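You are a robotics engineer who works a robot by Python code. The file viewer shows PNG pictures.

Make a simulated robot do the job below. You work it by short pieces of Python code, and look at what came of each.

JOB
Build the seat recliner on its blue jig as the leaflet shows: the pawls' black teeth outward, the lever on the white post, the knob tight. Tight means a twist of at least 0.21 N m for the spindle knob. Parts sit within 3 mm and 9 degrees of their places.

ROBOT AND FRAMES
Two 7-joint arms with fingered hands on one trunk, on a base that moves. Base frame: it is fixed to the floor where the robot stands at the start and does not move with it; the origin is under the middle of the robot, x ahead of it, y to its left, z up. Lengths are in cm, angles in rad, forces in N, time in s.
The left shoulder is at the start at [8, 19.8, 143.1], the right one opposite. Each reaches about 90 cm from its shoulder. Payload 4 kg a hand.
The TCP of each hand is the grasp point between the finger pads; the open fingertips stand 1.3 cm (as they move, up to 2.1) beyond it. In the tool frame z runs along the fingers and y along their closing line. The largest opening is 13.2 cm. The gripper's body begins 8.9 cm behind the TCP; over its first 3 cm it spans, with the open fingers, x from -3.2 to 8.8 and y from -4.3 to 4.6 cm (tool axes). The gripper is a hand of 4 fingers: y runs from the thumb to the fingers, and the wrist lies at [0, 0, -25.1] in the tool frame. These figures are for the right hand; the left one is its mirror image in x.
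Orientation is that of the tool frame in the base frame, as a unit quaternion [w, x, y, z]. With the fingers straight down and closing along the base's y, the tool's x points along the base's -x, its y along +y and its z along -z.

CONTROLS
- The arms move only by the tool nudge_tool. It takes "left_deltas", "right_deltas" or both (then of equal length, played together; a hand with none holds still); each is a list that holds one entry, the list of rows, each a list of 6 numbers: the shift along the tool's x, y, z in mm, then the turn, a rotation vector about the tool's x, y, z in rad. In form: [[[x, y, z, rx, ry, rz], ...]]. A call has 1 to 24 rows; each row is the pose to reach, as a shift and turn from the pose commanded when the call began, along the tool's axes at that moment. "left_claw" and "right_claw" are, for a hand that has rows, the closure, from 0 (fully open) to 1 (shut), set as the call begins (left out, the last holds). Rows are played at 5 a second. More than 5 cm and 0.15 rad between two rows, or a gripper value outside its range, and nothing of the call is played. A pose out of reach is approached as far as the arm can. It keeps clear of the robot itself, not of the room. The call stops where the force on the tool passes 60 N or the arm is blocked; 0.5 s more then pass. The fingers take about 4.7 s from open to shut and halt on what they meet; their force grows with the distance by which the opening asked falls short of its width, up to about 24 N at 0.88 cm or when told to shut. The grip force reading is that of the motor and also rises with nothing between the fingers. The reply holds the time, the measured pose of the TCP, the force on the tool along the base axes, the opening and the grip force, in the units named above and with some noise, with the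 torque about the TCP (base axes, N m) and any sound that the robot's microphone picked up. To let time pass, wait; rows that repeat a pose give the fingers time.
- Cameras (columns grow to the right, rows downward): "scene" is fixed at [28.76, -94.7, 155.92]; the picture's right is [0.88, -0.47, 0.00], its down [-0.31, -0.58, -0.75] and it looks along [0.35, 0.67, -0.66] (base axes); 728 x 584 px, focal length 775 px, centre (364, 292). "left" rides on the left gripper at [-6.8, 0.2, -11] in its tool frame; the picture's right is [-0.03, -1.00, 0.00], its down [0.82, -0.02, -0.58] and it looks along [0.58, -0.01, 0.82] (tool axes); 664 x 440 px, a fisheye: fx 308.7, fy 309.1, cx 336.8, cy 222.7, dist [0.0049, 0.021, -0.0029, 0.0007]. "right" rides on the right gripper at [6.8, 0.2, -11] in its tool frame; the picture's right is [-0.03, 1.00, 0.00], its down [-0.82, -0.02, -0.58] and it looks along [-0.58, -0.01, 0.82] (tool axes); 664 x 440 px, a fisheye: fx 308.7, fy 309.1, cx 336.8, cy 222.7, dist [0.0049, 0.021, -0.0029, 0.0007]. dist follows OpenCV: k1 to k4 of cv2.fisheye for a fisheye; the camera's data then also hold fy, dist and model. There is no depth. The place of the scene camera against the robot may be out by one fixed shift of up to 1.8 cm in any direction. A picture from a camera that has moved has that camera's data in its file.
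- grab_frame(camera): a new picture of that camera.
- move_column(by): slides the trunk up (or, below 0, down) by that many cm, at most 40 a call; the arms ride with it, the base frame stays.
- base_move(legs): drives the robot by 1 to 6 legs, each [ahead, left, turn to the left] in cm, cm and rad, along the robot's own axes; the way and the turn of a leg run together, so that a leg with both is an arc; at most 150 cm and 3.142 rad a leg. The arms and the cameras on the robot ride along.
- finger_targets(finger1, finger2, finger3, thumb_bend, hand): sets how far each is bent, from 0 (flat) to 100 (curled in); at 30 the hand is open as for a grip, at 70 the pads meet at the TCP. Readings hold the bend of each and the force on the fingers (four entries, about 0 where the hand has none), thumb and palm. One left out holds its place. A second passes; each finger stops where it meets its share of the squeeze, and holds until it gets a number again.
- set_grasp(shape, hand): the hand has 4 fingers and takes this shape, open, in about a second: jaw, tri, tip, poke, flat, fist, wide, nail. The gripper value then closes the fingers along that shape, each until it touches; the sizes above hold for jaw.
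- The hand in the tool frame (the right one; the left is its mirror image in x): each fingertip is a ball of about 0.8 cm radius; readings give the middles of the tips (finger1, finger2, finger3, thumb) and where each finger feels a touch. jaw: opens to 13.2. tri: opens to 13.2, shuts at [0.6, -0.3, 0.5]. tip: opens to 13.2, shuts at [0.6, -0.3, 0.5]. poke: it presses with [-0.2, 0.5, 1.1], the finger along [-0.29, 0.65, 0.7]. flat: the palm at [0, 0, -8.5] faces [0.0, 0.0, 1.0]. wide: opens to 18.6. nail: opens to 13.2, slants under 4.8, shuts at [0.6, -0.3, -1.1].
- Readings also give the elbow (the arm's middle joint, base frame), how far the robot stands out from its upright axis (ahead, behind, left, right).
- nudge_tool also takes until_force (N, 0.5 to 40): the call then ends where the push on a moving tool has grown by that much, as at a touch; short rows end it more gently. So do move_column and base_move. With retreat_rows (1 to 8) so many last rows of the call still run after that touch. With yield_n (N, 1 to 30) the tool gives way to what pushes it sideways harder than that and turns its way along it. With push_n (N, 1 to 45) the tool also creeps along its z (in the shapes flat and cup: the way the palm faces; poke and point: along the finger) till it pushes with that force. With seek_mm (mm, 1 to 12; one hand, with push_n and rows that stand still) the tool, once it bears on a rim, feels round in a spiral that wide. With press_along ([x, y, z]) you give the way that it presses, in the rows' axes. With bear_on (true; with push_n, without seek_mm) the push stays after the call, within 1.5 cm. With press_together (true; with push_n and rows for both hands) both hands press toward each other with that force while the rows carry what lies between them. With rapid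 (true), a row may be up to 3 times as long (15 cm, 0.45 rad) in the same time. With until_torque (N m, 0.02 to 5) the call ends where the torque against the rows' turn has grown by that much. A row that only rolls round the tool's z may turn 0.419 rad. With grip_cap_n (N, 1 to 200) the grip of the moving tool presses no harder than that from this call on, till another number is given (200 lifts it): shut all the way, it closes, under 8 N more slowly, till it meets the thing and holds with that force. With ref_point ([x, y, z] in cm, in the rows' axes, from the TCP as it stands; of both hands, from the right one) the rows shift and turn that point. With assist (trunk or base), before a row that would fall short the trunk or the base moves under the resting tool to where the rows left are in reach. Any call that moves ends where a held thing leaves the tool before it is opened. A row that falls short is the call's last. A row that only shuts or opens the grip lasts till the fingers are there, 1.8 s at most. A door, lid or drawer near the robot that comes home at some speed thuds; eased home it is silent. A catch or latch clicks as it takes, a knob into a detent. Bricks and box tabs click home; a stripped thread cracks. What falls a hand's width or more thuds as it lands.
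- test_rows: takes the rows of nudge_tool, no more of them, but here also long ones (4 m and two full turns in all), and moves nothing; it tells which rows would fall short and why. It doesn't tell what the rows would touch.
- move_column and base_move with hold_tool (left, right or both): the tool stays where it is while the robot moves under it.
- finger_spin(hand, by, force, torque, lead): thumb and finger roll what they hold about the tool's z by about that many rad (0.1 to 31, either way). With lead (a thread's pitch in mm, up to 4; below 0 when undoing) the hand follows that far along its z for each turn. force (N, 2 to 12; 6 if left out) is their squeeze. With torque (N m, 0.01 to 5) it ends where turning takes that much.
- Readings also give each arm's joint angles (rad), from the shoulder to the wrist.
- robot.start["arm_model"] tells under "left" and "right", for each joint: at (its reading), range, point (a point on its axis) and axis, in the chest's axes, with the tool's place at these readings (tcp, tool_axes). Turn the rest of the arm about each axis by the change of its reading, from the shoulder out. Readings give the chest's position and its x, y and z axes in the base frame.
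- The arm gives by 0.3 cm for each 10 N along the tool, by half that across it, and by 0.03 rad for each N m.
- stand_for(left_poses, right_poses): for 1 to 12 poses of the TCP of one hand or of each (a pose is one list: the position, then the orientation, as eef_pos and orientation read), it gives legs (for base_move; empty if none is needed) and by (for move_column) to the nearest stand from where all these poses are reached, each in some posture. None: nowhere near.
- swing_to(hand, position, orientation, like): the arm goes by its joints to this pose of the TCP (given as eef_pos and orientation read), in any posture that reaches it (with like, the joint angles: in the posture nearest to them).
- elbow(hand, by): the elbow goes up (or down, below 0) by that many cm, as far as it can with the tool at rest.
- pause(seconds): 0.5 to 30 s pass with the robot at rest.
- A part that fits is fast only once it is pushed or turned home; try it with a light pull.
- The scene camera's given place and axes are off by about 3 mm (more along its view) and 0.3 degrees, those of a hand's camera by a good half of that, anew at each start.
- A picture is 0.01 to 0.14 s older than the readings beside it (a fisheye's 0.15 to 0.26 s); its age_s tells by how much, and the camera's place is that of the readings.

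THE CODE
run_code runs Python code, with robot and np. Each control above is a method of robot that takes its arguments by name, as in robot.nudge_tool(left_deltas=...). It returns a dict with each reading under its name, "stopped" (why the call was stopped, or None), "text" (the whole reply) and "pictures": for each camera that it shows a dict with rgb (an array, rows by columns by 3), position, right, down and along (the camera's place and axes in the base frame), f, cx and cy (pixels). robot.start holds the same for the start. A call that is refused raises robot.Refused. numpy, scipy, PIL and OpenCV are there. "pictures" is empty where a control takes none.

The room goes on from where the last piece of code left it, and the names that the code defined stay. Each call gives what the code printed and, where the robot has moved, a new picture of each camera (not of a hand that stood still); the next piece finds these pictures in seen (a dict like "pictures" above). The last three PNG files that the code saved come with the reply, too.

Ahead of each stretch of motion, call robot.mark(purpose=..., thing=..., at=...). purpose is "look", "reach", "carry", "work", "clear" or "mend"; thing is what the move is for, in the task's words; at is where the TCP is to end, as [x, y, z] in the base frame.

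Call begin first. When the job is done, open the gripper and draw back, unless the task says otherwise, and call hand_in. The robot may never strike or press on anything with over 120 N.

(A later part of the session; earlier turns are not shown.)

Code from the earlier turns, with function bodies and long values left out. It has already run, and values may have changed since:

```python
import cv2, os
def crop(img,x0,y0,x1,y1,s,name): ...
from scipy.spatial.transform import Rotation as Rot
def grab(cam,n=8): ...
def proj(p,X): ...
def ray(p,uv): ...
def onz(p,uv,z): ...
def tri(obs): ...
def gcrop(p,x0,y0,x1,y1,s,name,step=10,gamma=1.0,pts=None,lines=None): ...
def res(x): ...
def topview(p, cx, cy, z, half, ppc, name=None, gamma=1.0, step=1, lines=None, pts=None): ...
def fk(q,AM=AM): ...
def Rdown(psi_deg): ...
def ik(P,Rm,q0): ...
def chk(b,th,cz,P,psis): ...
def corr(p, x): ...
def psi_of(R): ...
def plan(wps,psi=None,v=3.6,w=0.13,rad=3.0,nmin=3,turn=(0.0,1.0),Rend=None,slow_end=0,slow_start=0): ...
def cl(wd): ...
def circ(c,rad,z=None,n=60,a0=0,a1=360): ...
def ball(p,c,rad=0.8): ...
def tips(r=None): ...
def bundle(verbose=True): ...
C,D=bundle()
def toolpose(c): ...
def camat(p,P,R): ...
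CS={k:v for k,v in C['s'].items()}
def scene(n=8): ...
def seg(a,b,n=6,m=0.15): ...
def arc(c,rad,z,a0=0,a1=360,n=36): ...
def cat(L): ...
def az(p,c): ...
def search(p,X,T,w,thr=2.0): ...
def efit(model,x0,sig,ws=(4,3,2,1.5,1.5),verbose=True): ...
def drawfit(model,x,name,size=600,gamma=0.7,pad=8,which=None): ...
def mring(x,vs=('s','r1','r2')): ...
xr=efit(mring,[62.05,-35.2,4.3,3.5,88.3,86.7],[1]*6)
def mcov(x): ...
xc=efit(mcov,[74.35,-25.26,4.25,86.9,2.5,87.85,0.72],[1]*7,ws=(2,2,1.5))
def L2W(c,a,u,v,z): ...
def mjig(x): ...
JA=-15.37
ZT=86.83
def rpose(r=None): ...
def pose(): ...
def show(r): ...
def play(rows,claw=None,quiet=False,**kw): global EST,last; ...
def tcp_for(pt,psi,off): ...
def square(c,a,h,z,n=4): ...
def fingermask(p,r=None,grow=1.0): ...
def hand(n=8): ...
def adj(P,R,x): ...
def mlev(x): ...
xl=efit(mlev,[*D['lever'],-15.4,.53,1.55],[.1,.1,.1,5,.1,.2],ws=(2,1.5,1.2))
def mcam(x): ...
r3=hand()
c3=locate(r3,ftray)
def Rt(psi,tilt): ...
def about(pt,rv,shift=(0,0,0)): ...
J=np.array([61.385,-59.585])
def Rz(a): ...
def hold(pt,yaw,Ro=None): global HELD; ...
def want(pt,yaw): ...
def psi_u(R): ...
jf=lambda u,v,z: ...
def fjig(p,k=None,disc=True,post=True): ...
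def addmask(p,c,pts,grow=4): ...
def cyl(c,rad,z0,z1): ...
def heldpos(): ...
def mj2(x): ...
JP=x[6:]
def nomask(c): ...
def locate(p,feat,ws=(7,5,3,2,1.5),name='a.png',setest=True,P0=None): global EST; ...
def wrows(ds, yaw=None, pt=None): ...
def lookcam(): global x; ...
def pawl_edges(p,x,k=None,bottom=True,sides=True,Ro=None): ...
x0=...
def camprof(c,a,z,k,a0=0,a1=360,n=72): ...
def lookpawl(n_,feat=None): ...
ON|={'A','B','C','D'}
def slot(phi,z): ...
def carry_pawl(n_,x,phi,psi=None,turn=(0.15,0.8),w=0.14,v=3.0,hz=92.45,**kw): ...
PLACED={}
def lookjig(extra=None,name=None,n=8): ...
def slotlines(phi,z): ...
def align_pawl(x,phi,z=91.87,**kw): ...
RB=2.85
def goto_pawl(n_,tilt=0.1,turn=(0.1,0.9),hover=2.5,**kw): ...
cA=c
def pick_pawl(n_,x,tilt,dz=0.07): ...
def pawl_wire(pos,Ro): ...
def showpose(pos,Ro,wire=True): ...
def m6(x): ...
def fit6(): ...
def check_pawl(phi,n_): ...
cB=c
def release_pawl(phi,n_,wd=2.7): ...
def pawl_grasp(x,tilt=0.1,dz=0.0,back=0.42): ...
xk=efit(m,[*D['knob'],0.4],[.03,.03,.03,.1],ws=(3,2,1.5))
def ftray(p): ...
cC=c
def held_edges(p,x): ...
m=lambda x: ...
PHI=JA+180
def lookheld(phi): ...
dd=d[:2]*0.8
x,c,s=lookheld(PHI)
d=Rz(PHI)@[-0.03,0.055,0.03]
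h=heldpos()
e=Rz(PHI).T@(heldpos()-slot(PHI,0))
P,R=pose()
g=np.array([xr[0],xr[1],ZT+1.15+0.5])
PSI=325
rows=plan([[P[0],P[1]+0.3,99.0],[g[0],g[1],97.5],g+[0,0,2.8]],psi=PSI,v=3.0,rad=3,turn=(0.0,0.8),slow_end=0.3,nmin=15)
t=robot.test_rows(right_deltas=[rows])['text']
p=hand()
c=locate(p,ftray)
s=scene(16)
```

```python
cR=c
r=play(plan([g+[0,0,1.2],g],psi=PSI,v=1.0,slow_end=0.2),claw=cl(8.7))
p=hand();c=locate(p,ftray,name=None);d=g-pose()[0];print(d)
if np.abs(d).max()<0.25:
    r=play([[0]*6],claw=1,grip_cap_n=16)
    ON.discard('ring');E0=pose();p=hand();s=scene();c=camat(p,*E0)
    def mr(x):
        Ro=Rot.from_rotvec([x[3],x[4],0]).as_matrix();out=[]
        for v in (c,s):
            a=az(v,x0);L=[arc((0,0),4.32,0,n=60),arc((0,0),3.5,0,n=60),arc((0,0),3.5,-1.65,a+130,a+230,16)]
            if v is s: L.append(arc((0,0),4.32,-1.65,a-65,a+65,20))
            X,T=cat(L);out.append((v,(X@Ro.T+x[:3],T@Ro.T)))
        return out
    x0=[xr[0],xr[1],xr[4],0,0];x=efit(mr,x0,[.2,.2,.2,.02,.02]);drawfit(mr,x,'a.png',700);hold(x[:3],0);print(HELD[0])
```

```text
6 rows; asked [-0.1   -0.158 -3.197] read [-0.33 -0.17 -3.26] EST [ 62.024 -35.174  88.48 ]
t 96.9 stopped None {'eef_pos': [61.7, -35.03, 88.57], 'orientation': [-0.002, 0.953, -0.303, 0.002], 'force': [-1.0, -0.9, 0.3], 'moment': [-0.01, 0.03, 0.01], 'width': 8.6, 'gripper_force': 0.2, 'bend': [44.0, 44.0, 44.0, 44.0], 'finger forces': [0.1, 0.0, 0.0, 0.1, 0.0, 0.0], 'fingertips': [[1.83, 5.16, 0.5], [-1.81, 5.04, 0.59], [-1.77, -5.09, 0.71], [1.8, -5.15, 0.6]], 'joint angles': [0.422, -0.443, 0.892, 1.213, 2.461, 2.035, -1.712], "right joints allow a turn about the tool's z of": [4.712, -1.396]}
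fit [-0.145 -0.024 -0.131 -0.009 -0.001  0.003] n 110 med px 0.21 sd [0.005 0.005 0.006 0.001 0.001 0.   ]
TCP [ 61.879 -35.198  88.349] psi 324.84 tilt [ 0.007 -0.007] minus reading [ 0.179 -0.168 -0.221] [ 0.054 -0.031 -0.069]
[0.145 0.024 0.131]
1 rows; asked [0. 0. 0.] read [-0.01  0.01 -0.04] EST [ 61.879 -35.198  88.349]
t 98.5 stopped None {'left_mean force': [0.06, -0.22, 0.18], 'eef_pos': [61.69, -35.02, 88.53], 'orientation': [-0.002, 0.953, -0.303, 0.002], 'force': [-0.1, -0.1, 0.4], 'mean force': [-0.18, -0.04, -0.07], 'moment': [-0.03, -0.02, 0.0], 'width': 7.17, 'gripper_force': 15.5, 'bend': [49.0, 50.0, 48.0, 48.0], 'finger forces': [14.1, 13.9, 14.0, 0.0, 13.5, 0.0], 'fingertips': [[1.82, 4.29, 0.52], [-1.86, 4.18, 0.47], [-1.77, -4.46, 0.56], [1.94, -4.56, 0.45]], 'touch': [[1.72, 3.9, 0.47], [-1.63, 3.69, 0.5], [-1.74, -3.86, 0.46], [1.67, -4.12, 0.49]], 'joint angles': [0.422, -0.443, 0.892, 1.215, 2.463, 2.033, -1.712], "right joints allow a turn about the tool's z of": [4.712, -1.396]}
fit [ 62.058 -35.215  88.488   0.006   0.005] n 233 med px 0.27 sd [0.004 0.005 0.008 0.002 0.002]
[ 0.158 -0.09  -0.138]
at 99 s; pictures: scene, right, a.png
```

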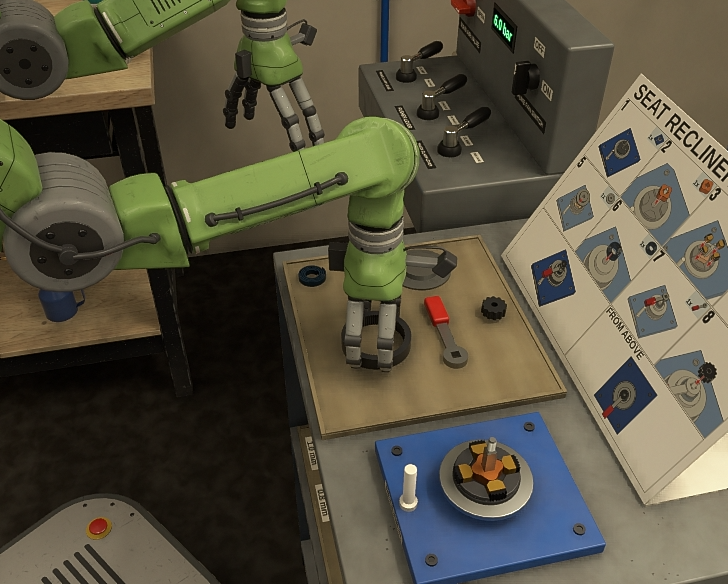

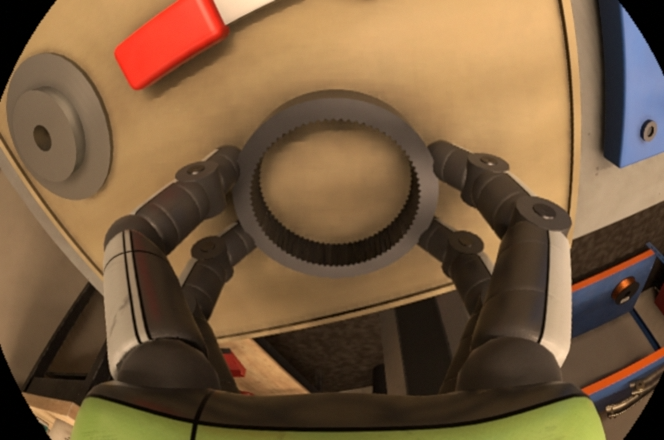

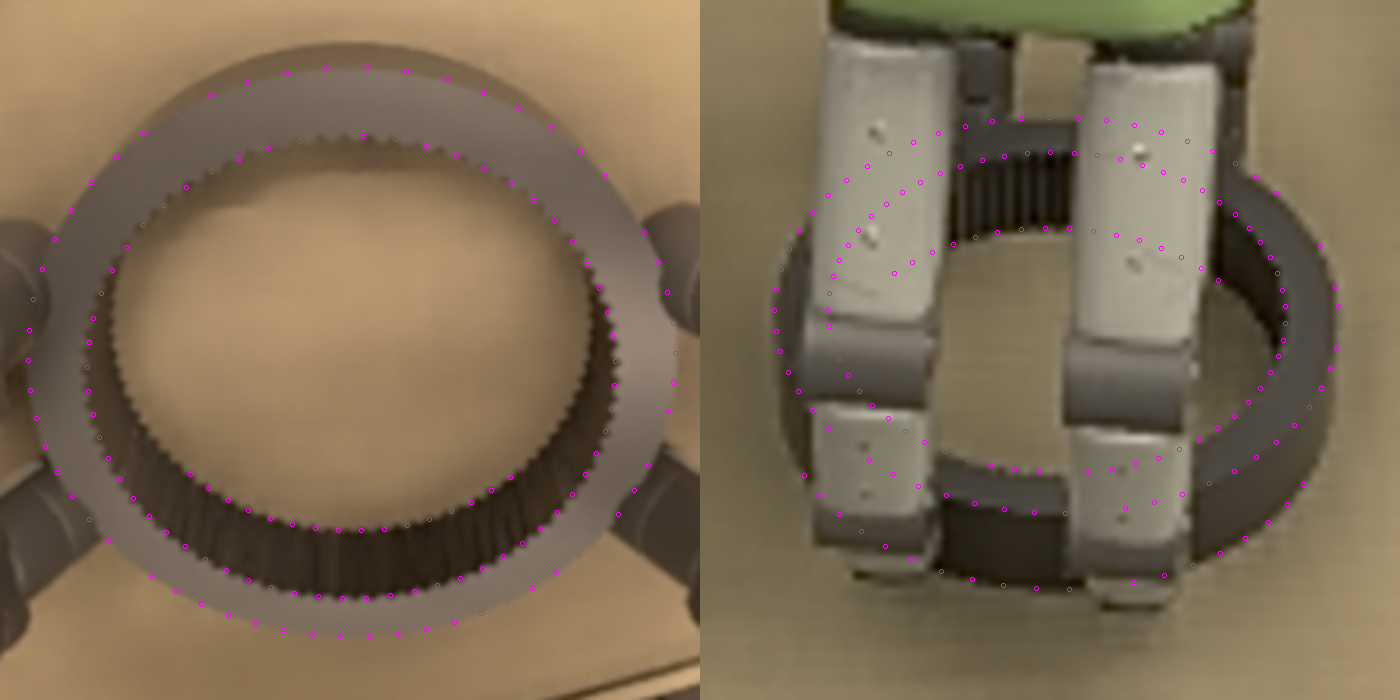

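```python
P,R=pose();g,Rg=want([*J,93.75],0)
robot.mark(purpose='carry',thing='toothed ring',at=want([*J,91.45],0)[0].tolist())
rows=plan([[P[0],P[1],99.0],[g[0],g[1],99.2],g],psi=psi_u(Rg),Rend=Rg,v=3.0,rad=2.5,slow_start=0.5,slow_end=0.5)
t=robot.test_rows(right_deltas=[rows])['text'];print(len(rows),t);assert t.startswith('every')
r=play(rows)
def fjig2(p):
    return cat([fjig(p,disc=False)]+[pawl_edges(p,q,bottom=False) for q in PLACED.values()])
def ringmask(p,c,h):
    m=np.zeros(p['rgb'].shape[:2],np.uint8)
    for a in range(0,360,10):
        pts=np.concatenate([circ(h,rr,z,3,a,a+10) for rr in(3.35,4.45) for z in(h[2],h[2]-1.65)]);cv2.fillPoly(m,[cv2.convexHull(proj(c,pts).round().astype(np.int32))],1)
    p['mask']=p['mask']|(m>0)
def lookring():
    global c,s,x0
    p=hand();s=scene();fm=p['mask'].copy();c0=camat(p,*pose());addmask(p,c0,cyl(J,.7,91.4,95.8),2);ringmask(p,c0,heldpos())
    c=locate(p,fjig2,name='b.png');c['mask']=fm;addmask(c,c,cyl(J,.7,91.4,95.8),2);x0=[*heldpos(),0,0]
    x=efit(mr,x0,[.2,.2,.1,.02,.02],ws=(3,2,1.5));drawfit(mr,x,'a.png',700);P,R=pose();print('off',x[:2]-J,'top',x[2],'in tool',R.T@(x[:3]-P));return x
x=lookring()
```

```text
18 every row is in reach
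right fingertips at the last pose, as now bent (base frame): [[60.2, -64.0, 93.0], [57.3, -61.9, 93.0], [62.3, -54.9, 93.0], [65.4, -56.9, 93.0]]
18 rows; asked [ -0.673 -24.37    5.262] read [ -0.54 -24.51   4.98] EST [ 61.206 -59.568  93.611]
t 102.4 stopped None {'eef_pos': [61.15, -59.53, 93.51], 'orientation': [-0.003, 0.953, -0.303, -0.001], 'force': [-0.2, -0.2, -2.6], 'moment': [-0.04, 0.03, -0.02], 'width': 7.17, 'gripper_force': 15.8, 'bend': [49.0, 50.0, 48.0, 48.0], 'finger forces': [14.1, 14.1, 14.0, 0.1, 13.4, 0.1], 'fingertips': [[1.82, 4.29, 0.52], [-1.86, 4.18, 0.47], [-1.77, -4.46, 0.56], [1.94, -4.56, 0.45]], 'touch': [[1.7, 3.81, 0.45], [-1.61, 3.64, 0.56], [-1.75, -3.94, 0.5], [1.68, -4.11, 0.56]], 'joint angles': [1.028, -0.154, 0.988, 0.874, 2.419, 2.119, -2.365], "right joints allow a turn about the tool's z of": [5.585, -0.698]}
fit [ 0.054 -0.188 -0.282  0.001  0.002 -0.001] n 178 med px 0.29 sd [0.005 0.004 0.007 0.001 0.001 0.001]
TCP [ 61.26  -59.756  93.329] psi 324.68 tilt [-0.003  0.006] minus reading [ 0.11  -0.226 -0.181] [-0.023 -0.012 -0.023]
fit [ 61.43  -59.774  93.442   0.022   0.02 ] n 227 med px 0.38 sd [0.004 0.005 0.009 0.002 0.002]
off [ 0.045 -0.189] top 93.44223724046837 in tool [ 0.148 -0.084 -0.114]
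at 102 s; pictures: scene, right, b.png, a.png
```

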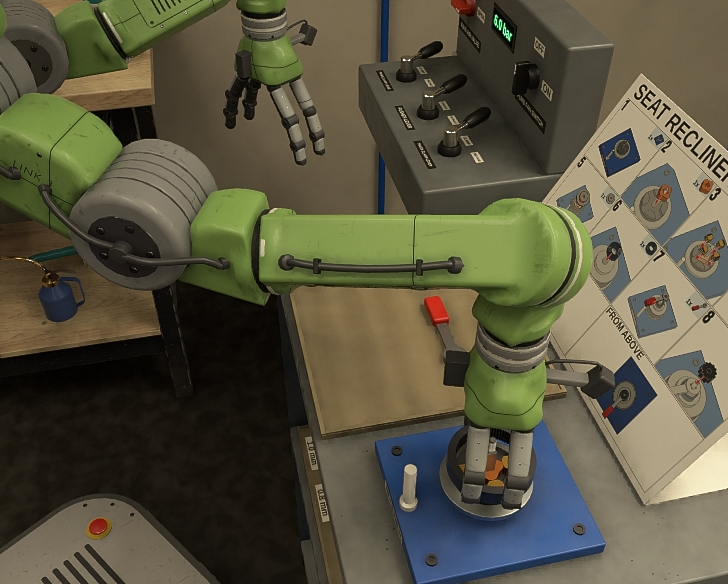

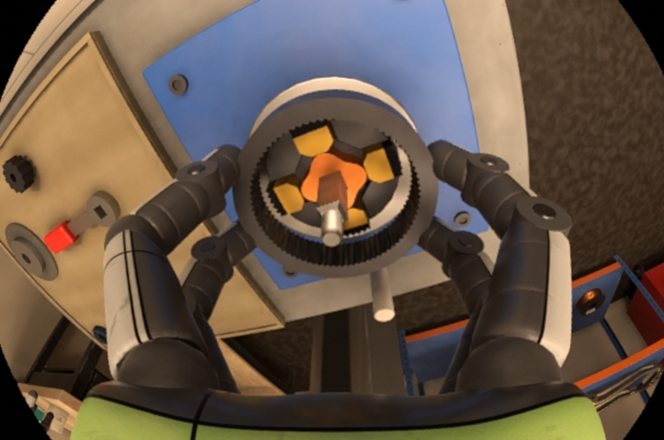

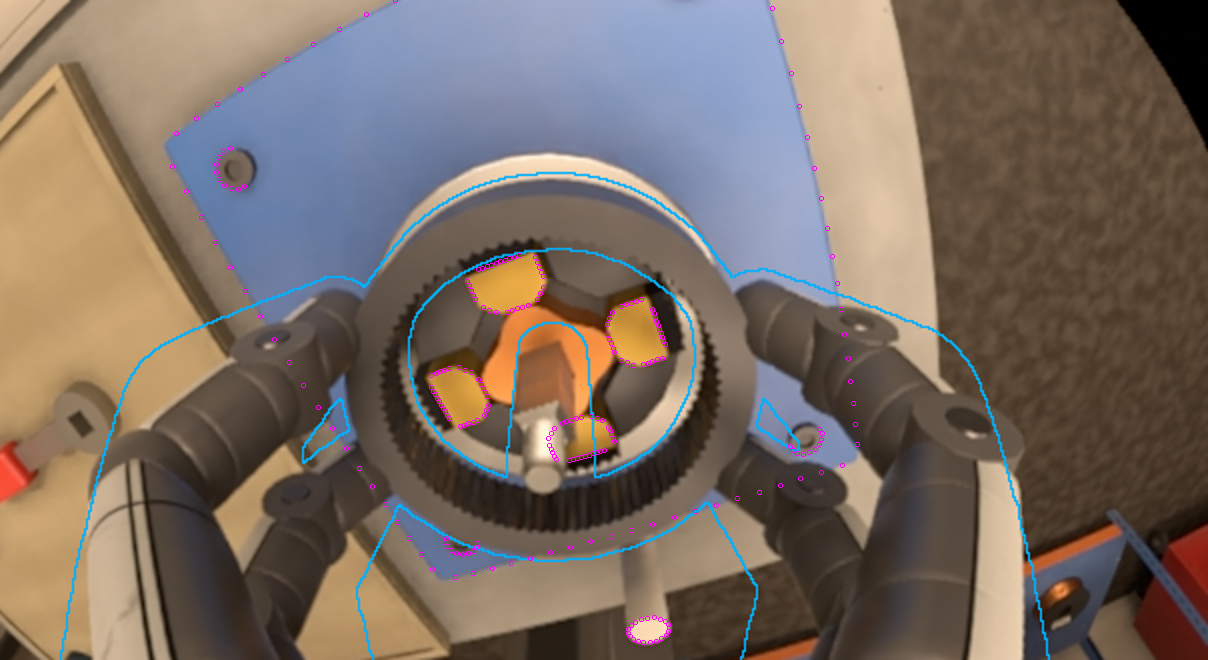

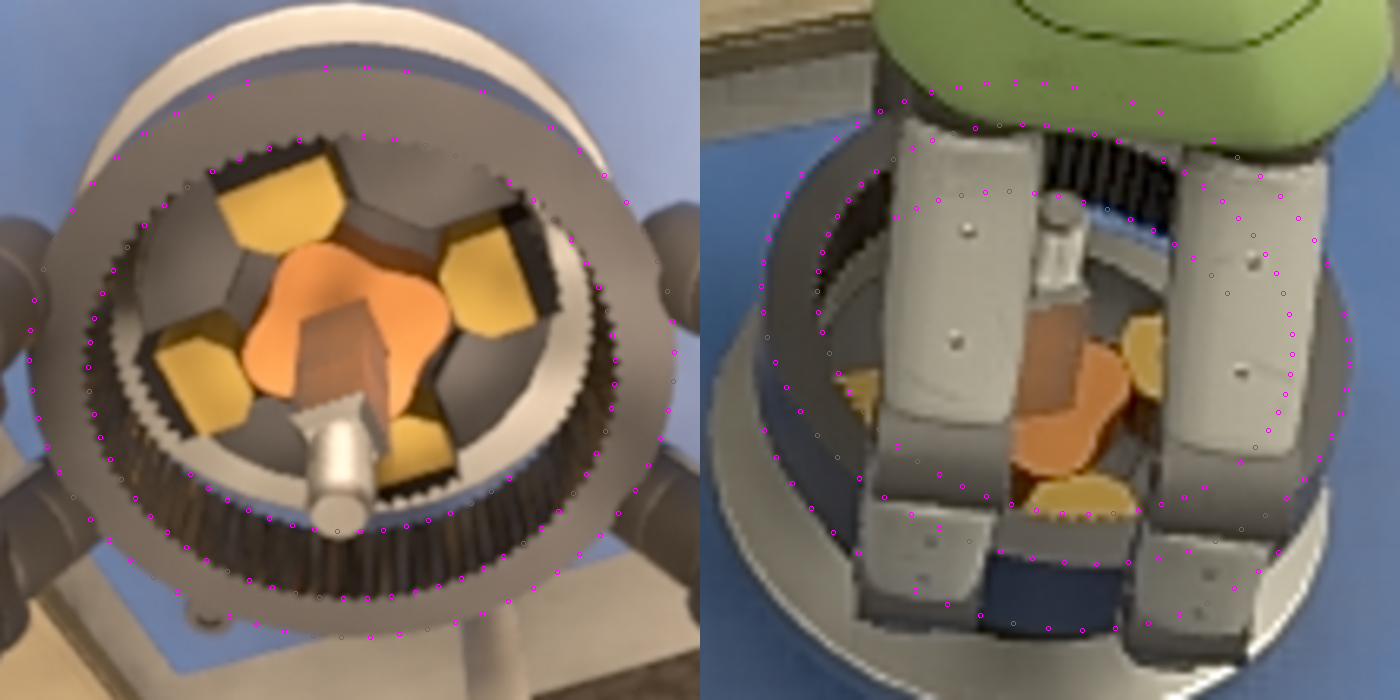

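```python
hold(x[:3],0);P,R=pose();d=np.array([-0.05,0.16,-0.2]);rv=R.T@[-0.015,-0.015,0]
r=play([about(HELD[0],rv*f,R.T@(d*[f,f,z])) for f,z in((.6,0),(1,.5),(1,1),(1,1))])
x=lookring()
if np.linalg.norm(x[:2]-J)<0.1:
    dd=(J-x[:2])*0.6;H=x[2]-91.40
    r=play(wrows([[*dd,-z] for z in (0.1,0.25,0.45,0.7,0.95,1.2,1.45,H-0.15,H)]),until_force=4)
    x=lookring()
```

```text
4 rows; asked [-0.048  0.158 -0.203] read [-0.1   0.04 -0.31] EST [ 61.212 -59.598  93.126]
t 103.4 stopped None {'eef_pos': [61.05, -59.49, 93.2], 'orientation': [0.003, 0.953, -0.303, 0.008], 'force': [-0.9, -0.2, -2.3], 'moment': [0.0, 0.01, 0.01], 'width': 7.17, 'gripper_force': 15.9, 'bend': [49.0, 50.0, 48.0, 48.0], 'finger forces': [14.0, 14.1, 14.0, 0.0, 13.4, 0.0], 'fingertips': [[1.82, 4.29, 0.52], [-1.86, 4.18, 0.47], [-1.77, -4.46, 0.56], [1.94, -4.56, 0.45]], 'touch': [[1.63, 3.87, 0.55], [-1.55, 3.73, 0.48], [-1.69, -3.93, 0.45], [1.74, -4.11, 0.48]], 'joint angles': [1.025, -0.18, 0.988, 0.908, 2.429, 2.093, -2.347], "right joints allow a turn about the tool's z of": [5.411, -0.698]}
fit [ 0.035  0.02  -0.076 -0.     0.004  0.   ] n 184 med px 0.24 sd [0.005 0.004 0.007 0.001 0.001 0.001]
TCP [ 61.246 -59.578  93.049] psi 324.72 tilt [ 0.011 -0.011] minus reading [ 0.196 -0.088 -0.151] [-0.025 -0.09  -0.162]
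fit [ 61.423 -59.602  93.187   0.003   0.003] n 235 med px 0.4 sd [0.004 0.005 0.009 0.002 0.002]
off [ 0.038 -0.017] top 93.18696295780158 in tool [ 0.16  -0.082 -0.135]
9 rows; asked [-0.023  0.01  -1.787] read [ 0.15  0.22 -1.52] EST [ 61.224 -59.568  91.263]
t 105.7 stopped None {'eef_pos': [61.2, -59.27, 91.68], 'orientation': [0.003, 0.953, -0.303, 0.008], 'force': [-1.7, 0.8, 0.1], 'moment': [0.07, 0.0, 0.03], 'width': 7.17, 'gripper_force': 15.9, 'bend': [49.0, 50.0, 48.0, 48.0], 'finger forces': [14.0, 14.9, 14.1, 0.0, 13.3, 0.1], 'fingertips': [[1.82, 4.29, 0.52], [-1.89, 4.09, 0.45], [-1.77, -4.46, 0.56], [1.94, -4.56, 0.45]], 'touch': [[1.71, 3.82, 0.49], [-1.63, 3.74, 0.5], [-1.74, -3.84, 0.41], [1.73, -4.15, 0.55]], 'joint angles': [1.023, -0.157, 0.935, 0.897, 2.464, 2.033, -2.313], "right joints allow a turn about the tool's z of": [5.411, -0.698]}
fit [ 0.023  0.005  0.04  -0.001  0.005  0.001] n 158 med px 0.27 sd [0.004 0.003 0.006 0.001 0.001 0.001]
TCP [ 61.247 -59.563  91.302] psi 324.71 tilt [ 0.012 -0.01 ] minus reading [ 0.047 -0.293 -0.378] [-0.001 -0.168 -0.15 ]
fit [ 61.443 -59.58   91.521  -0.002  -0.004] n 208 med px 0.2 sd [0.004 0.004 0.008 0.002 0.003]
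off [0.058 0.005] top 91.52131990586163 in tool [ 0.173 -0.099 -0.217]
at 106 s; pictures: scene, right, b.png, a.png
```

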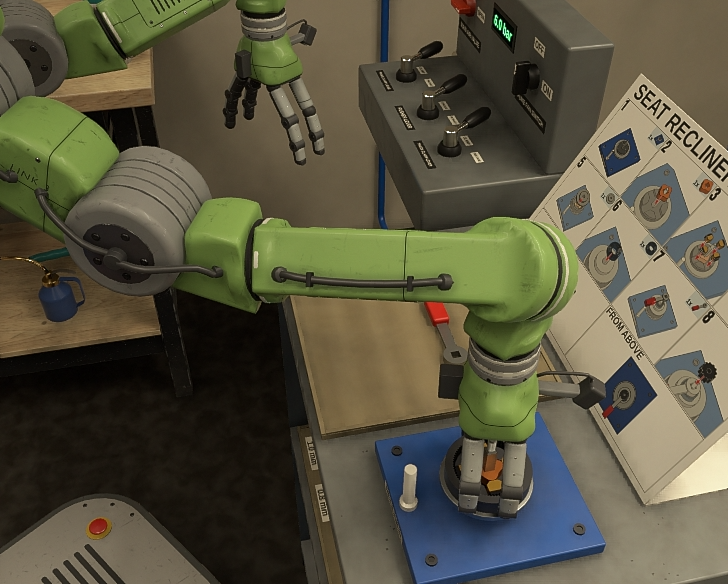

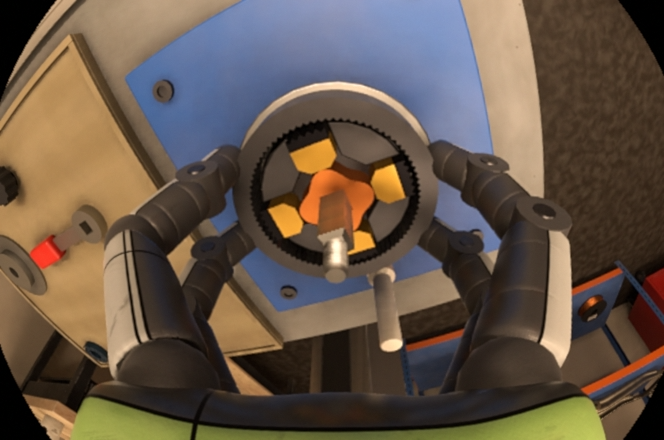

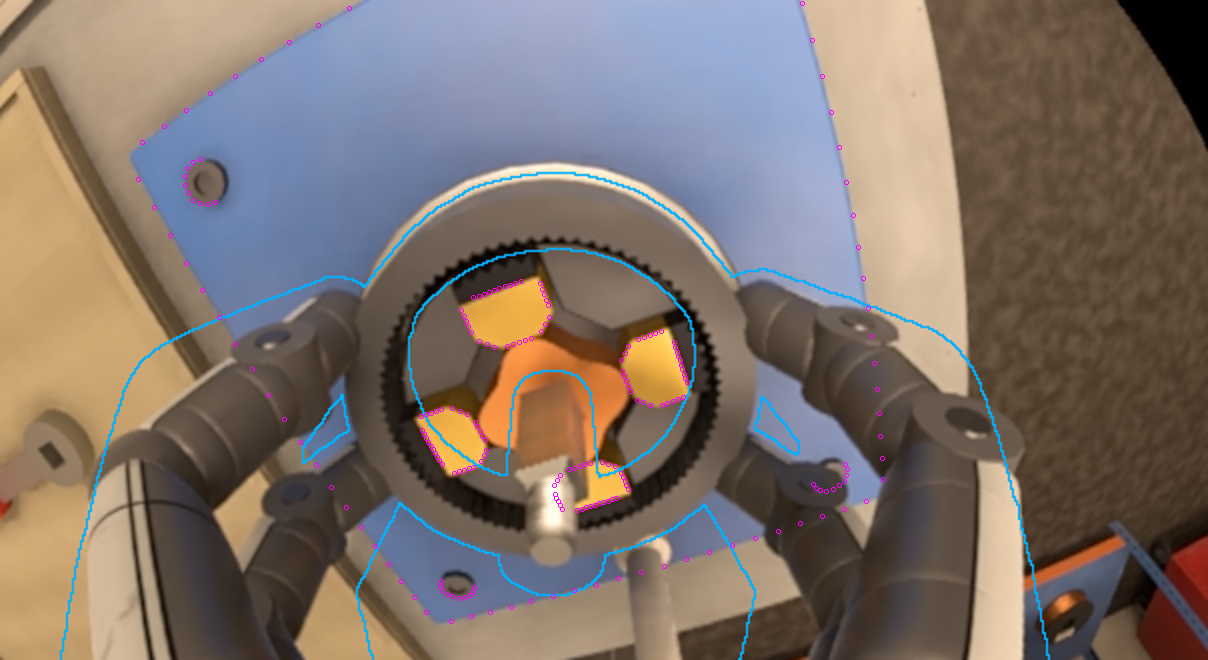

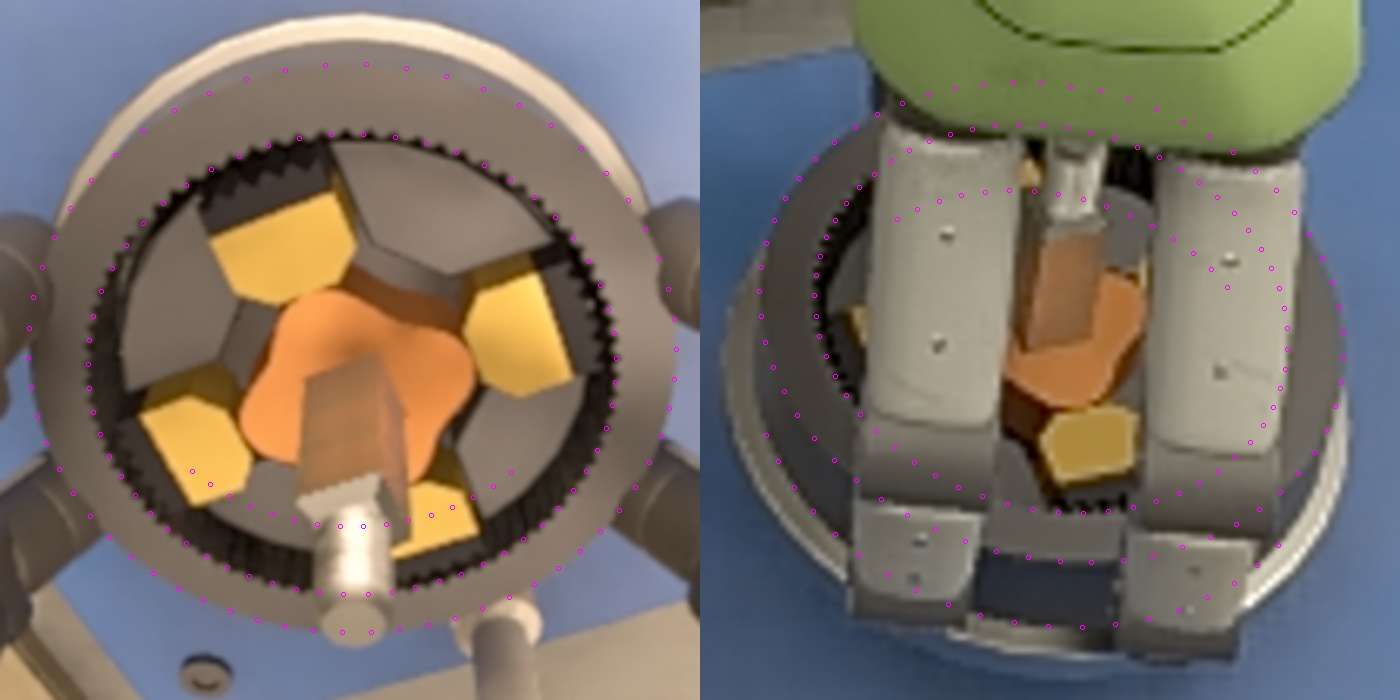

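```python
P,R=pose();robot.mark(purpose='clear',thing='toothed ring',at=[P[0],P[1],99])
r=robot.set_grasp(shape='nail',hand='right');last=r;show(r)
g=np.array([xc[0],xc[1],88.5]);PSI=258
robot.mark(purpose='reach',thing='cover',at=g.tolist())
rows=plan([[P[0],P[1],99.0],[g[0],g[1],97.5],g+[0,0,2.8]],psi=PSI,v=3.3,rad=3,turn=(0.14,0.85),slow_end=0.3,nmin=15)
t=robot.test_rows(right_deltas=[rows])['text'];print(len(rows),t);assert t.startswith('every')
r=play(rows,claw=cl(4.7))
p=hand();c=locate(p,ftray);s=scene(16)
topview(s,*J,91.45,5,80,'b.png',gamma=.7,lines=[circ(J,4.32,0),circ(J,3.5,0)])
u=proj(s,pose()[0]).astype(int);gcrop(s,u[0]-55,u[1]-40,u[0]+55,u[1]+50,9,'c.png',gamma=.6)
```

```text
t 106.6 stopped None {'eef_pos': [61.14, -59.3, 91.4], 'orientation': [0.003, 0.953, -0.303, 0.008], 'force': [0.2, 0.5, -0.3], 'moment': [-0.01, 0.01, -0.02], 'width': 12.58, 'gripper_force': 0.1, 'bend': [32.0, 32.0, 32.0, 32.0], 'finger forces': [0.1, 0.0, 0.0, 0.0, 0.0, 0.1], 'fingertips': [[1.82, 7.08, 0.62], [-1.76, 7.09, 0.66], [-1.83, -7.05, 0.64], [1.74, -7.23, 0.65]], 'joint angles': [1.023, -0.159, 0.935, 0.899, 2.463, 2.032, -2.311]}
19 every row is in reach
right fingertips at the last pose, as now bent (base frame): [[66.8, -25.3, 90.9], [67.7, -21.8, 90.9], [81.7, -24.8, 91.0], [80.9, -28.3, 91.0]]
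19 rows; asked [13.097 34.289 -0.002] read [13.15 34.36  0.12] EST [ 74.344 -25.275  91.3  ]
t 110.9 stopped None {'eef_pos': [74.29, -24.94, 91.52], 'orientation': [0.0, -0.63, 0.776, -0.003], 'force': [-0.3, -0.4, 0.5], 'moment': [0.0, -0.01, -0.02], 'width': 4.8, 'gripper_force': 0.1, 'bend': [59.0, 59.0, 60.0, 42.0], 'finger forces': [0.0, 0.0, 0.1, 0.0, 0.1, 0.0], 'fingertips': [[1.79, 3.11, -1.1], [-1.82, 3.04, -1.05], [-1.78, -3.08, -1.07], [1.82, -3.09, -1.15]], 'joint angles': [0.187, 0.168, 0.515, 1.035, 2.414, 2.114, -0.361], "right joints allow a turn about the tool's z of": [3.316, -2.793]}
fit [ 0.028  0.213 -0.013 -0.005  0.002  0.   ] n 28 med px 0.21 sd [0.027 0.029 0.042 0.005 0.005 0.006]
TCP [ 74.372 -25.062  91.287] psi 258.23 tilt [ 0.004 -0.008] minus reading [ 0.082 -0.122 -0.233] [ 0.032  0.146 -0.181]
at 111 s; pictures: scene, right, a.png, b.png, c.png
```

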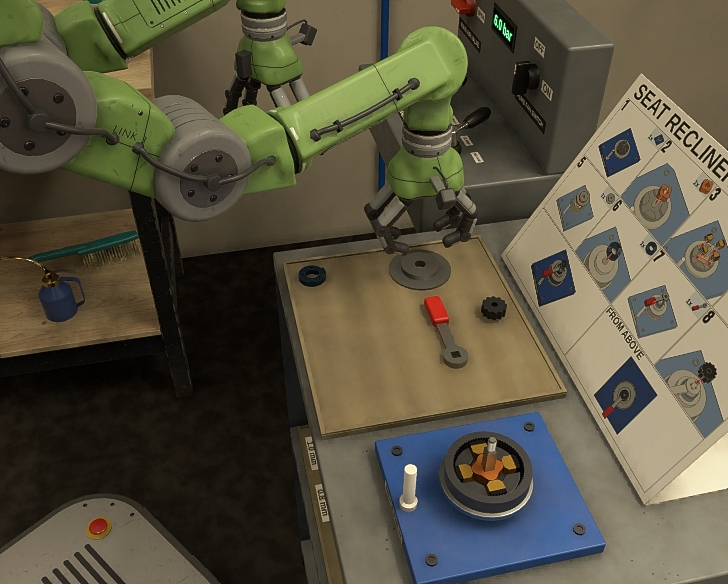

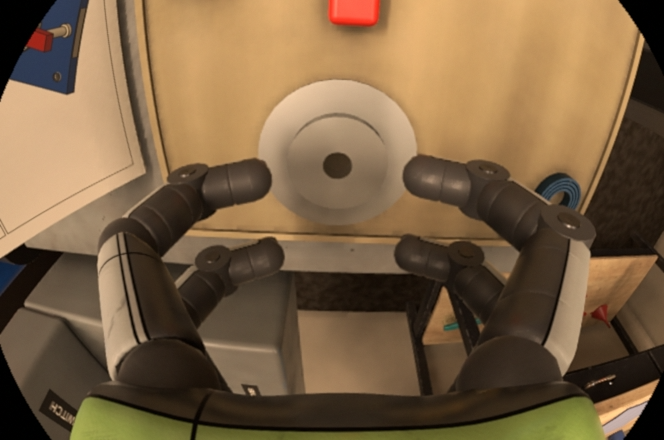

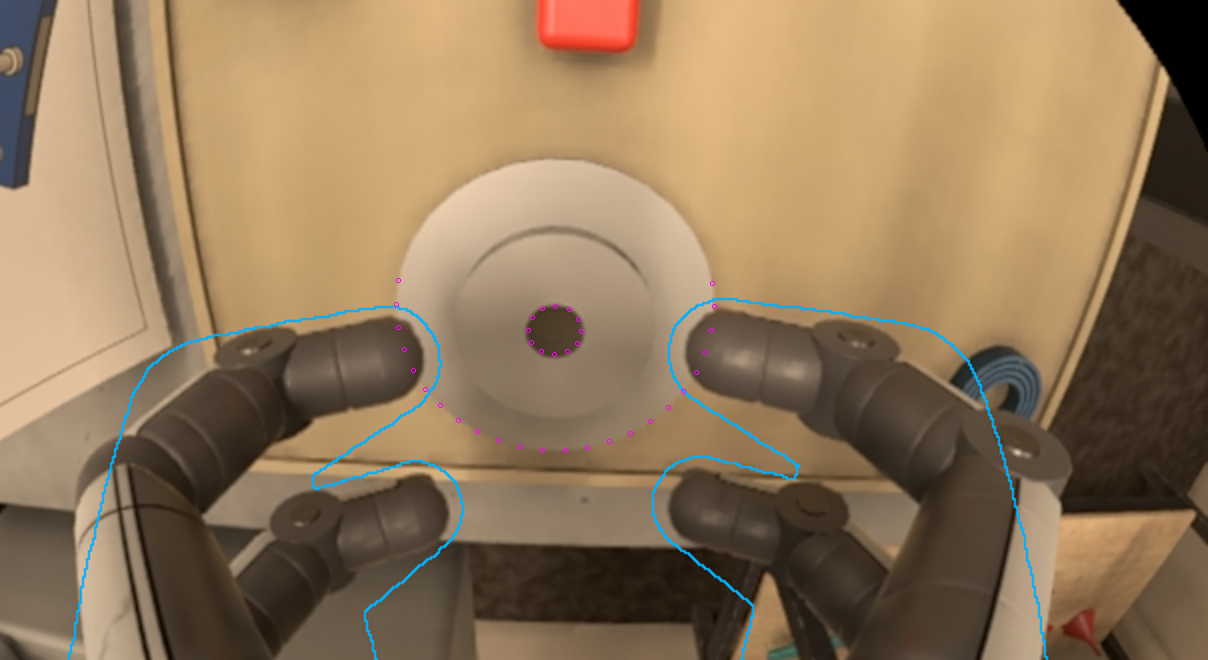

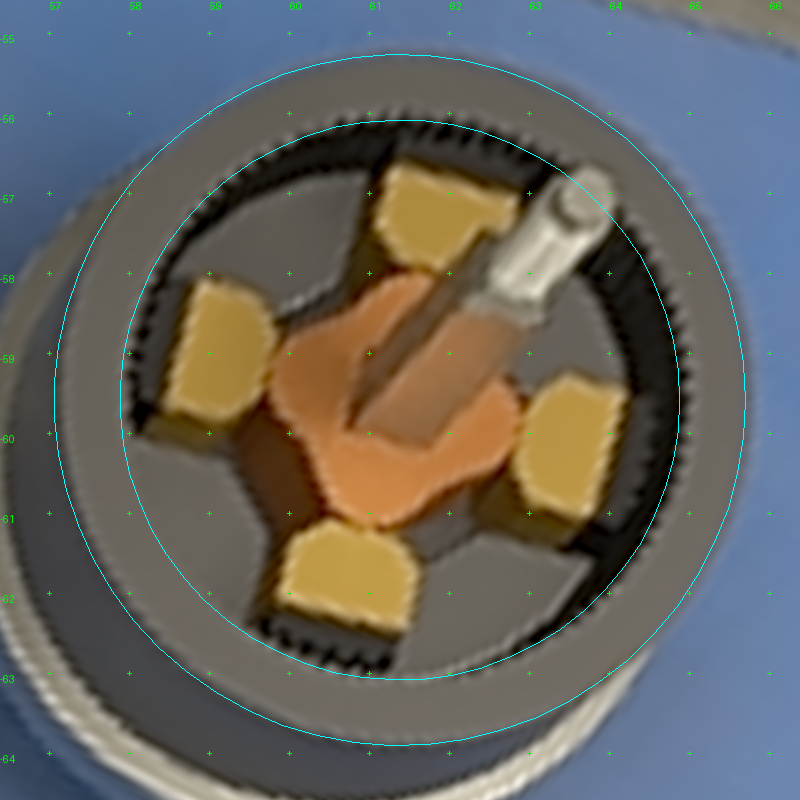

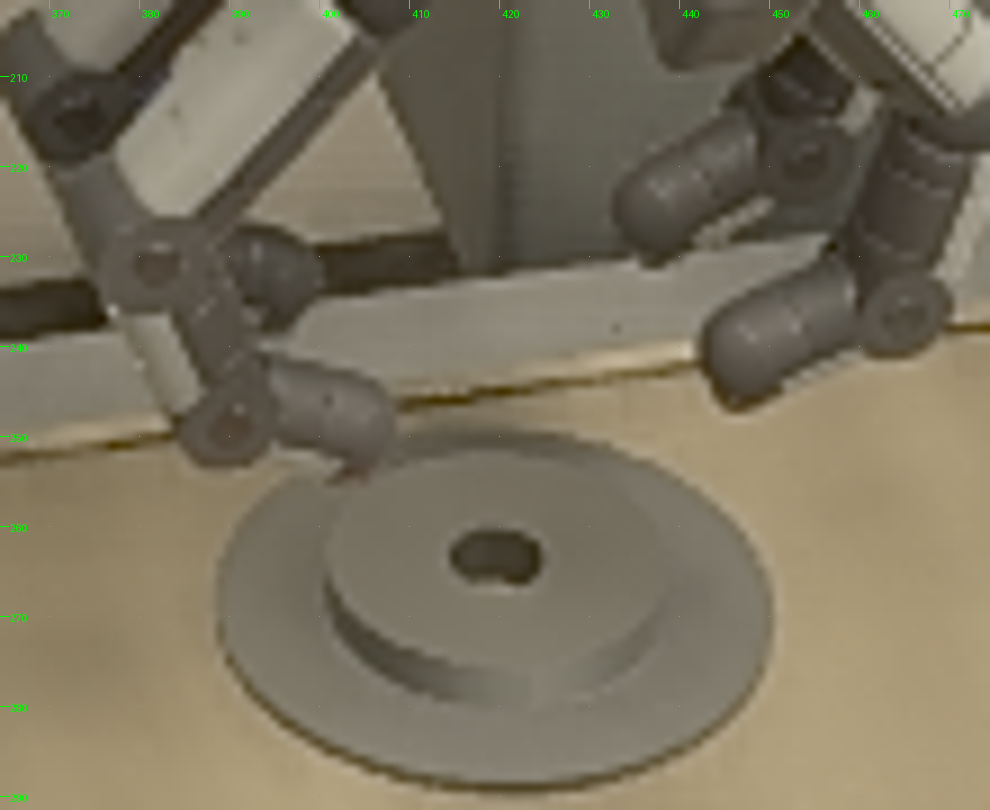

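```python
def trayedges(k):
    cs=[(-1,-1),(1,-1),(1,1),(-1,1)];f=lambda a:L2W(k,k[2],a[0]*k[3],a[1]*k[4],k[5])
    return cat([seg(f(cs[i]),f(cs[(i+1)%4]),24,0.03) for i in range(4)])
q=onz(CS,np.array([(282.7,261),(479,234.5),(566,391.5),(321.6,434.5)]),87.0);k0=[*q.mean(0)[:2],JA,np.linalg.norm(q[1]-q[0]+q[2]-q[3])/4,np.linalg.norm(q[0]-q[3]+q[1]-q[2])/4,87.0];print(q,k0)
C['r2']['mask']=r3['mask']
m=lambda k:[(v,trayedges(k)) for v in (cA,cB,cC,c3,cR,C['r2'])]
KT=efit(m,k0,[.1,.1,.1,.1,.1,.1],ws=(3,2,1.5))
def ftray(p):
    L=[trayedges(KT)]+[arc(D[b],JP[5],JP[6],az(p,D[b])+70,az(p,D[b])+290,10) for b in ('b1','b2')]
    if 'lever' in ON: L+=[square(xl,xl[3],xl[4],xl[2]),arc(xl,xl[5],xl[2],xl[3]+125,xl[3]+415,24)]
    if 'cover' in ON: L+=[arc(xc,xc[2],xc[3],n=48),arc(xc,0.74,xc[5],n=16)]
    if 'knob' in ON: L+=[arc(xk,xk[3],xk[2],n=20)]
    return cat(L)
c=locate(p,ftray);P,R=pose()
T=P+np.array(last['right_fingertips'])@R.T
for uv,xx in (((401,254.8),2.3),((405.7,253.7),2.3),((446,247),2.3),((448.5,246),2.3),((437,231),-1.3)):
    o_=R.T@(CS['position']-P);d=R.T@ray(CS,uv);print(uv,o_+d*(xx-o_[0])/d[0])
u=proj(s,P).astype(int);gcrop(s,u[0]-45,u[1]-25,u[0]+45,u[1]+25,15,'c.png',gamma=.6,lines=[ball(s,t,0.65) for t in T],step=5)
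```

```text
[[ 58.256 -14.941  87.   ]
 [ 86.048 -22.711  87.   ]
 [ 77.779 -52.713  87.   ]
 [ 49.888 -45.04   87.   ]] [np.float64(67.99253120244452), np.float64(-33.8509906144919), -15.37, np.float64(14.446163028262355), np.float64(15.590394699984355), 87.0]
fit [ 68.006 -33.823 -15.439  14.513  15.506  87.088] n 193 med px 0.2 sd [0.005 0.005 0.023 0.005 0.006 0.007]
fit [-0.026 -0.065  0.032  0.    -0.001  0.   ] n 79 med px 0.09 sd [0.008 0.009 0.01  0.002 0.001 0.002]
TCP [ 74.345 -25.127  91.319] psi 258.24 tilt [ 0.007 -0.003] minus reading [ 0.055 -0.187 -0.201] [ 0.006  0.081 -0.149]
(401, 254.8) [ 2.3    3.503 -0.495]
(405.7, 253.7) [ 2.3    2.853 -0.531]
(446, 247) [ 2.3   -2.81  -0.378]
(448.5, 246) [ 2.3   -3.16  -0.468]
(437, 231) [-1.3   -2.858 -0.449]
at 111 s; pictures: a.png, c.png
```

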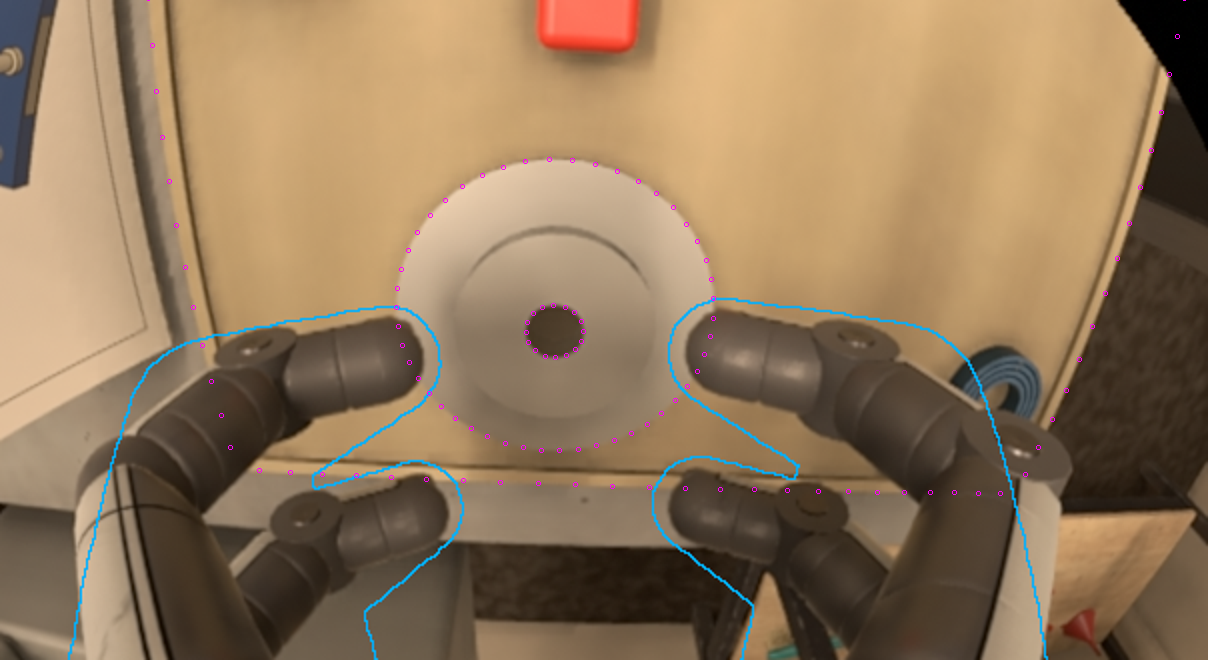

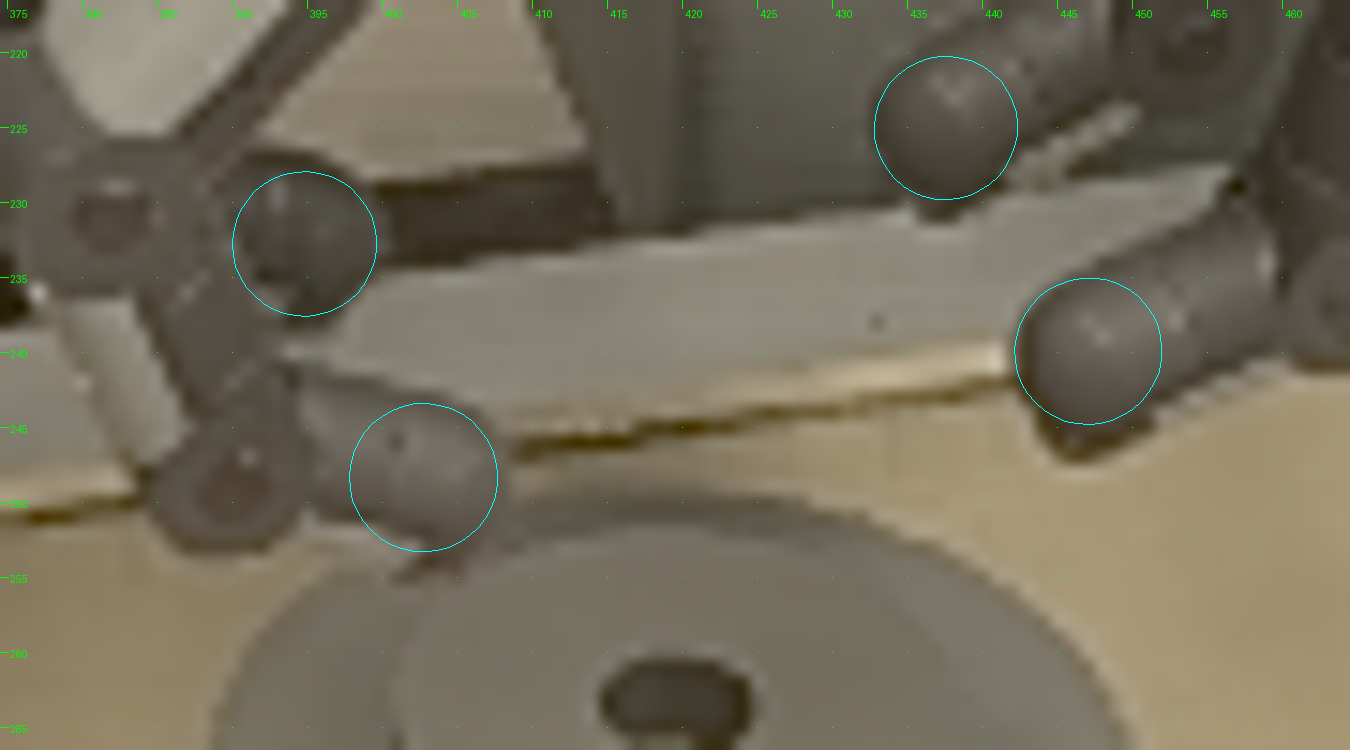

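```python
g=np.array([xc[0],xc[1],87.55])
r=play(plan([g+[0,0,1.5],g],psi=PSI,v=1.1,slow_end=0.2))
p=hand();c=locate(p,ftray,name=None);d=g-pose()[0];print(d)
if np.abs(d[:2]).max()<0.35:
    dd=d[:2]*0.85;H=pose()[0][2]-86.55
    r=play(wrows([[*dd,-H*f] for f in (0.1,0.35,0.6,0.78,0.9,1.0,1.0)],pt=[0,0,0]),until_force=3)
    p=hand();c=locate(p,ftray);P,R=pose();print('cover in tool',R.T@([xc[0],xc[1],xc[5]]-P))
```

```text
6 rows; asked [-0.002 -0.147 -3.769] read [ 0.04 -0.24 -3.8 ] EST [ 74.344 -25.275  87.55 ]
t 112.6 stopped None {'eef_pos': [74.33, -25.18, 87.72], 'orientation': [-0.001, -0.627, 0.779, -0.001], 'force': [0.1, 0.5, -1.0], 'moment': [-0.01, 0.0, 0.01], 'width': 4.8, 'gripper_force': 0.0, 'bend': [59.0, 59.0, 60.0, 42.0], 'finger forces': [0.0, 0.1, 0.0, 0.0, 0.0, 0.0], 'fingertips': [[1.79, 3.11, -1.1], [-1.82, 3.04, -1.05], [-1.78, -3.08, -1.07], [1.82, -3.09, -1.15]], 'joint angles': [0.192, 0.211, 0.415, 0.986, 2.496, 1.967, -0.278], "right joints allow a turn about the tool's z of": [3.316, -2.793]}
fit [ 0.075 -0.088  0.009  0.012 -0.001 -0.014] n 66 med px 0.23 sd [0.006 0.006 0.013 0.002 0.001 0.003]
TCP [ 74.419 -25.363  87.559] psi 256.9 tilt [0.001 0.009] minus reading [ 0.089 -0.183 -0.161] [ 0.121  0.126 -0.083]
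[-0.075  0.088 -0.009]
7 rows; asked [-0.064  0.075 -1.009] read [-0.16  0.02 -0.72] EST [ 74.259 -25.343  86.839]
t 114.5 stopped stopped in row 7 (right hand): the force on the tool changed by as much as was asked; the commanded pose now lies on the row's line, as far along as the tool got {'eef_pos': [74.17, -25.16, 87.0], 'orientation': [-0.001, -0.627, 0.779, -0.001], 'force': [-0.2, 0.4, 1.2], 'moment': [-0.01, 0.02, 0.02], 'width': 4.79, 'gripper_force': 0.1, 'bend': [60.0, 60.0, 60.0, 42.0], 'finger forces': [0.3, 0.1, 0.0, 0.0, 0.1, 0.0], 'fingertips': [[1.79, 3.11, -1.1], [-1.82, 3.04, -1.05], [-1.78, -3.08, -1.07], [1.82, -3.09, -1.15]], 'touch': [[1.79, 2.72, -0.15], None, None, None], 'joint angles': [0.19, 0.218, 0.396, 0.977, 2.512, 1.934, -0.258], "right joints allow a turn about the tool's z of": [3.316, -2.793], 'stopped in row 7 (right hand)': "the force on the tool changed by as much as was asked; the commanded pose now lies on the row's line, as far along as the tool got"}
fit [ 0.064  0.037 -0.129  0.013 -0.005 -0.007] n 49 med px 0.28 sd [0.006 0.007 0.012 0.004 0.002 0.004]
TCP [ 74.323 -25.305  86.71 ] psi 257.31 tilt [0.006 0.01 ] minus reading [ 0.153 -0.145 -0.29 ] [ 0.069  0.049 -0.161]
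cover in tool [-0.047 -0.018 -1.137]
at 114 s; pictures: scene, right, a.png
```

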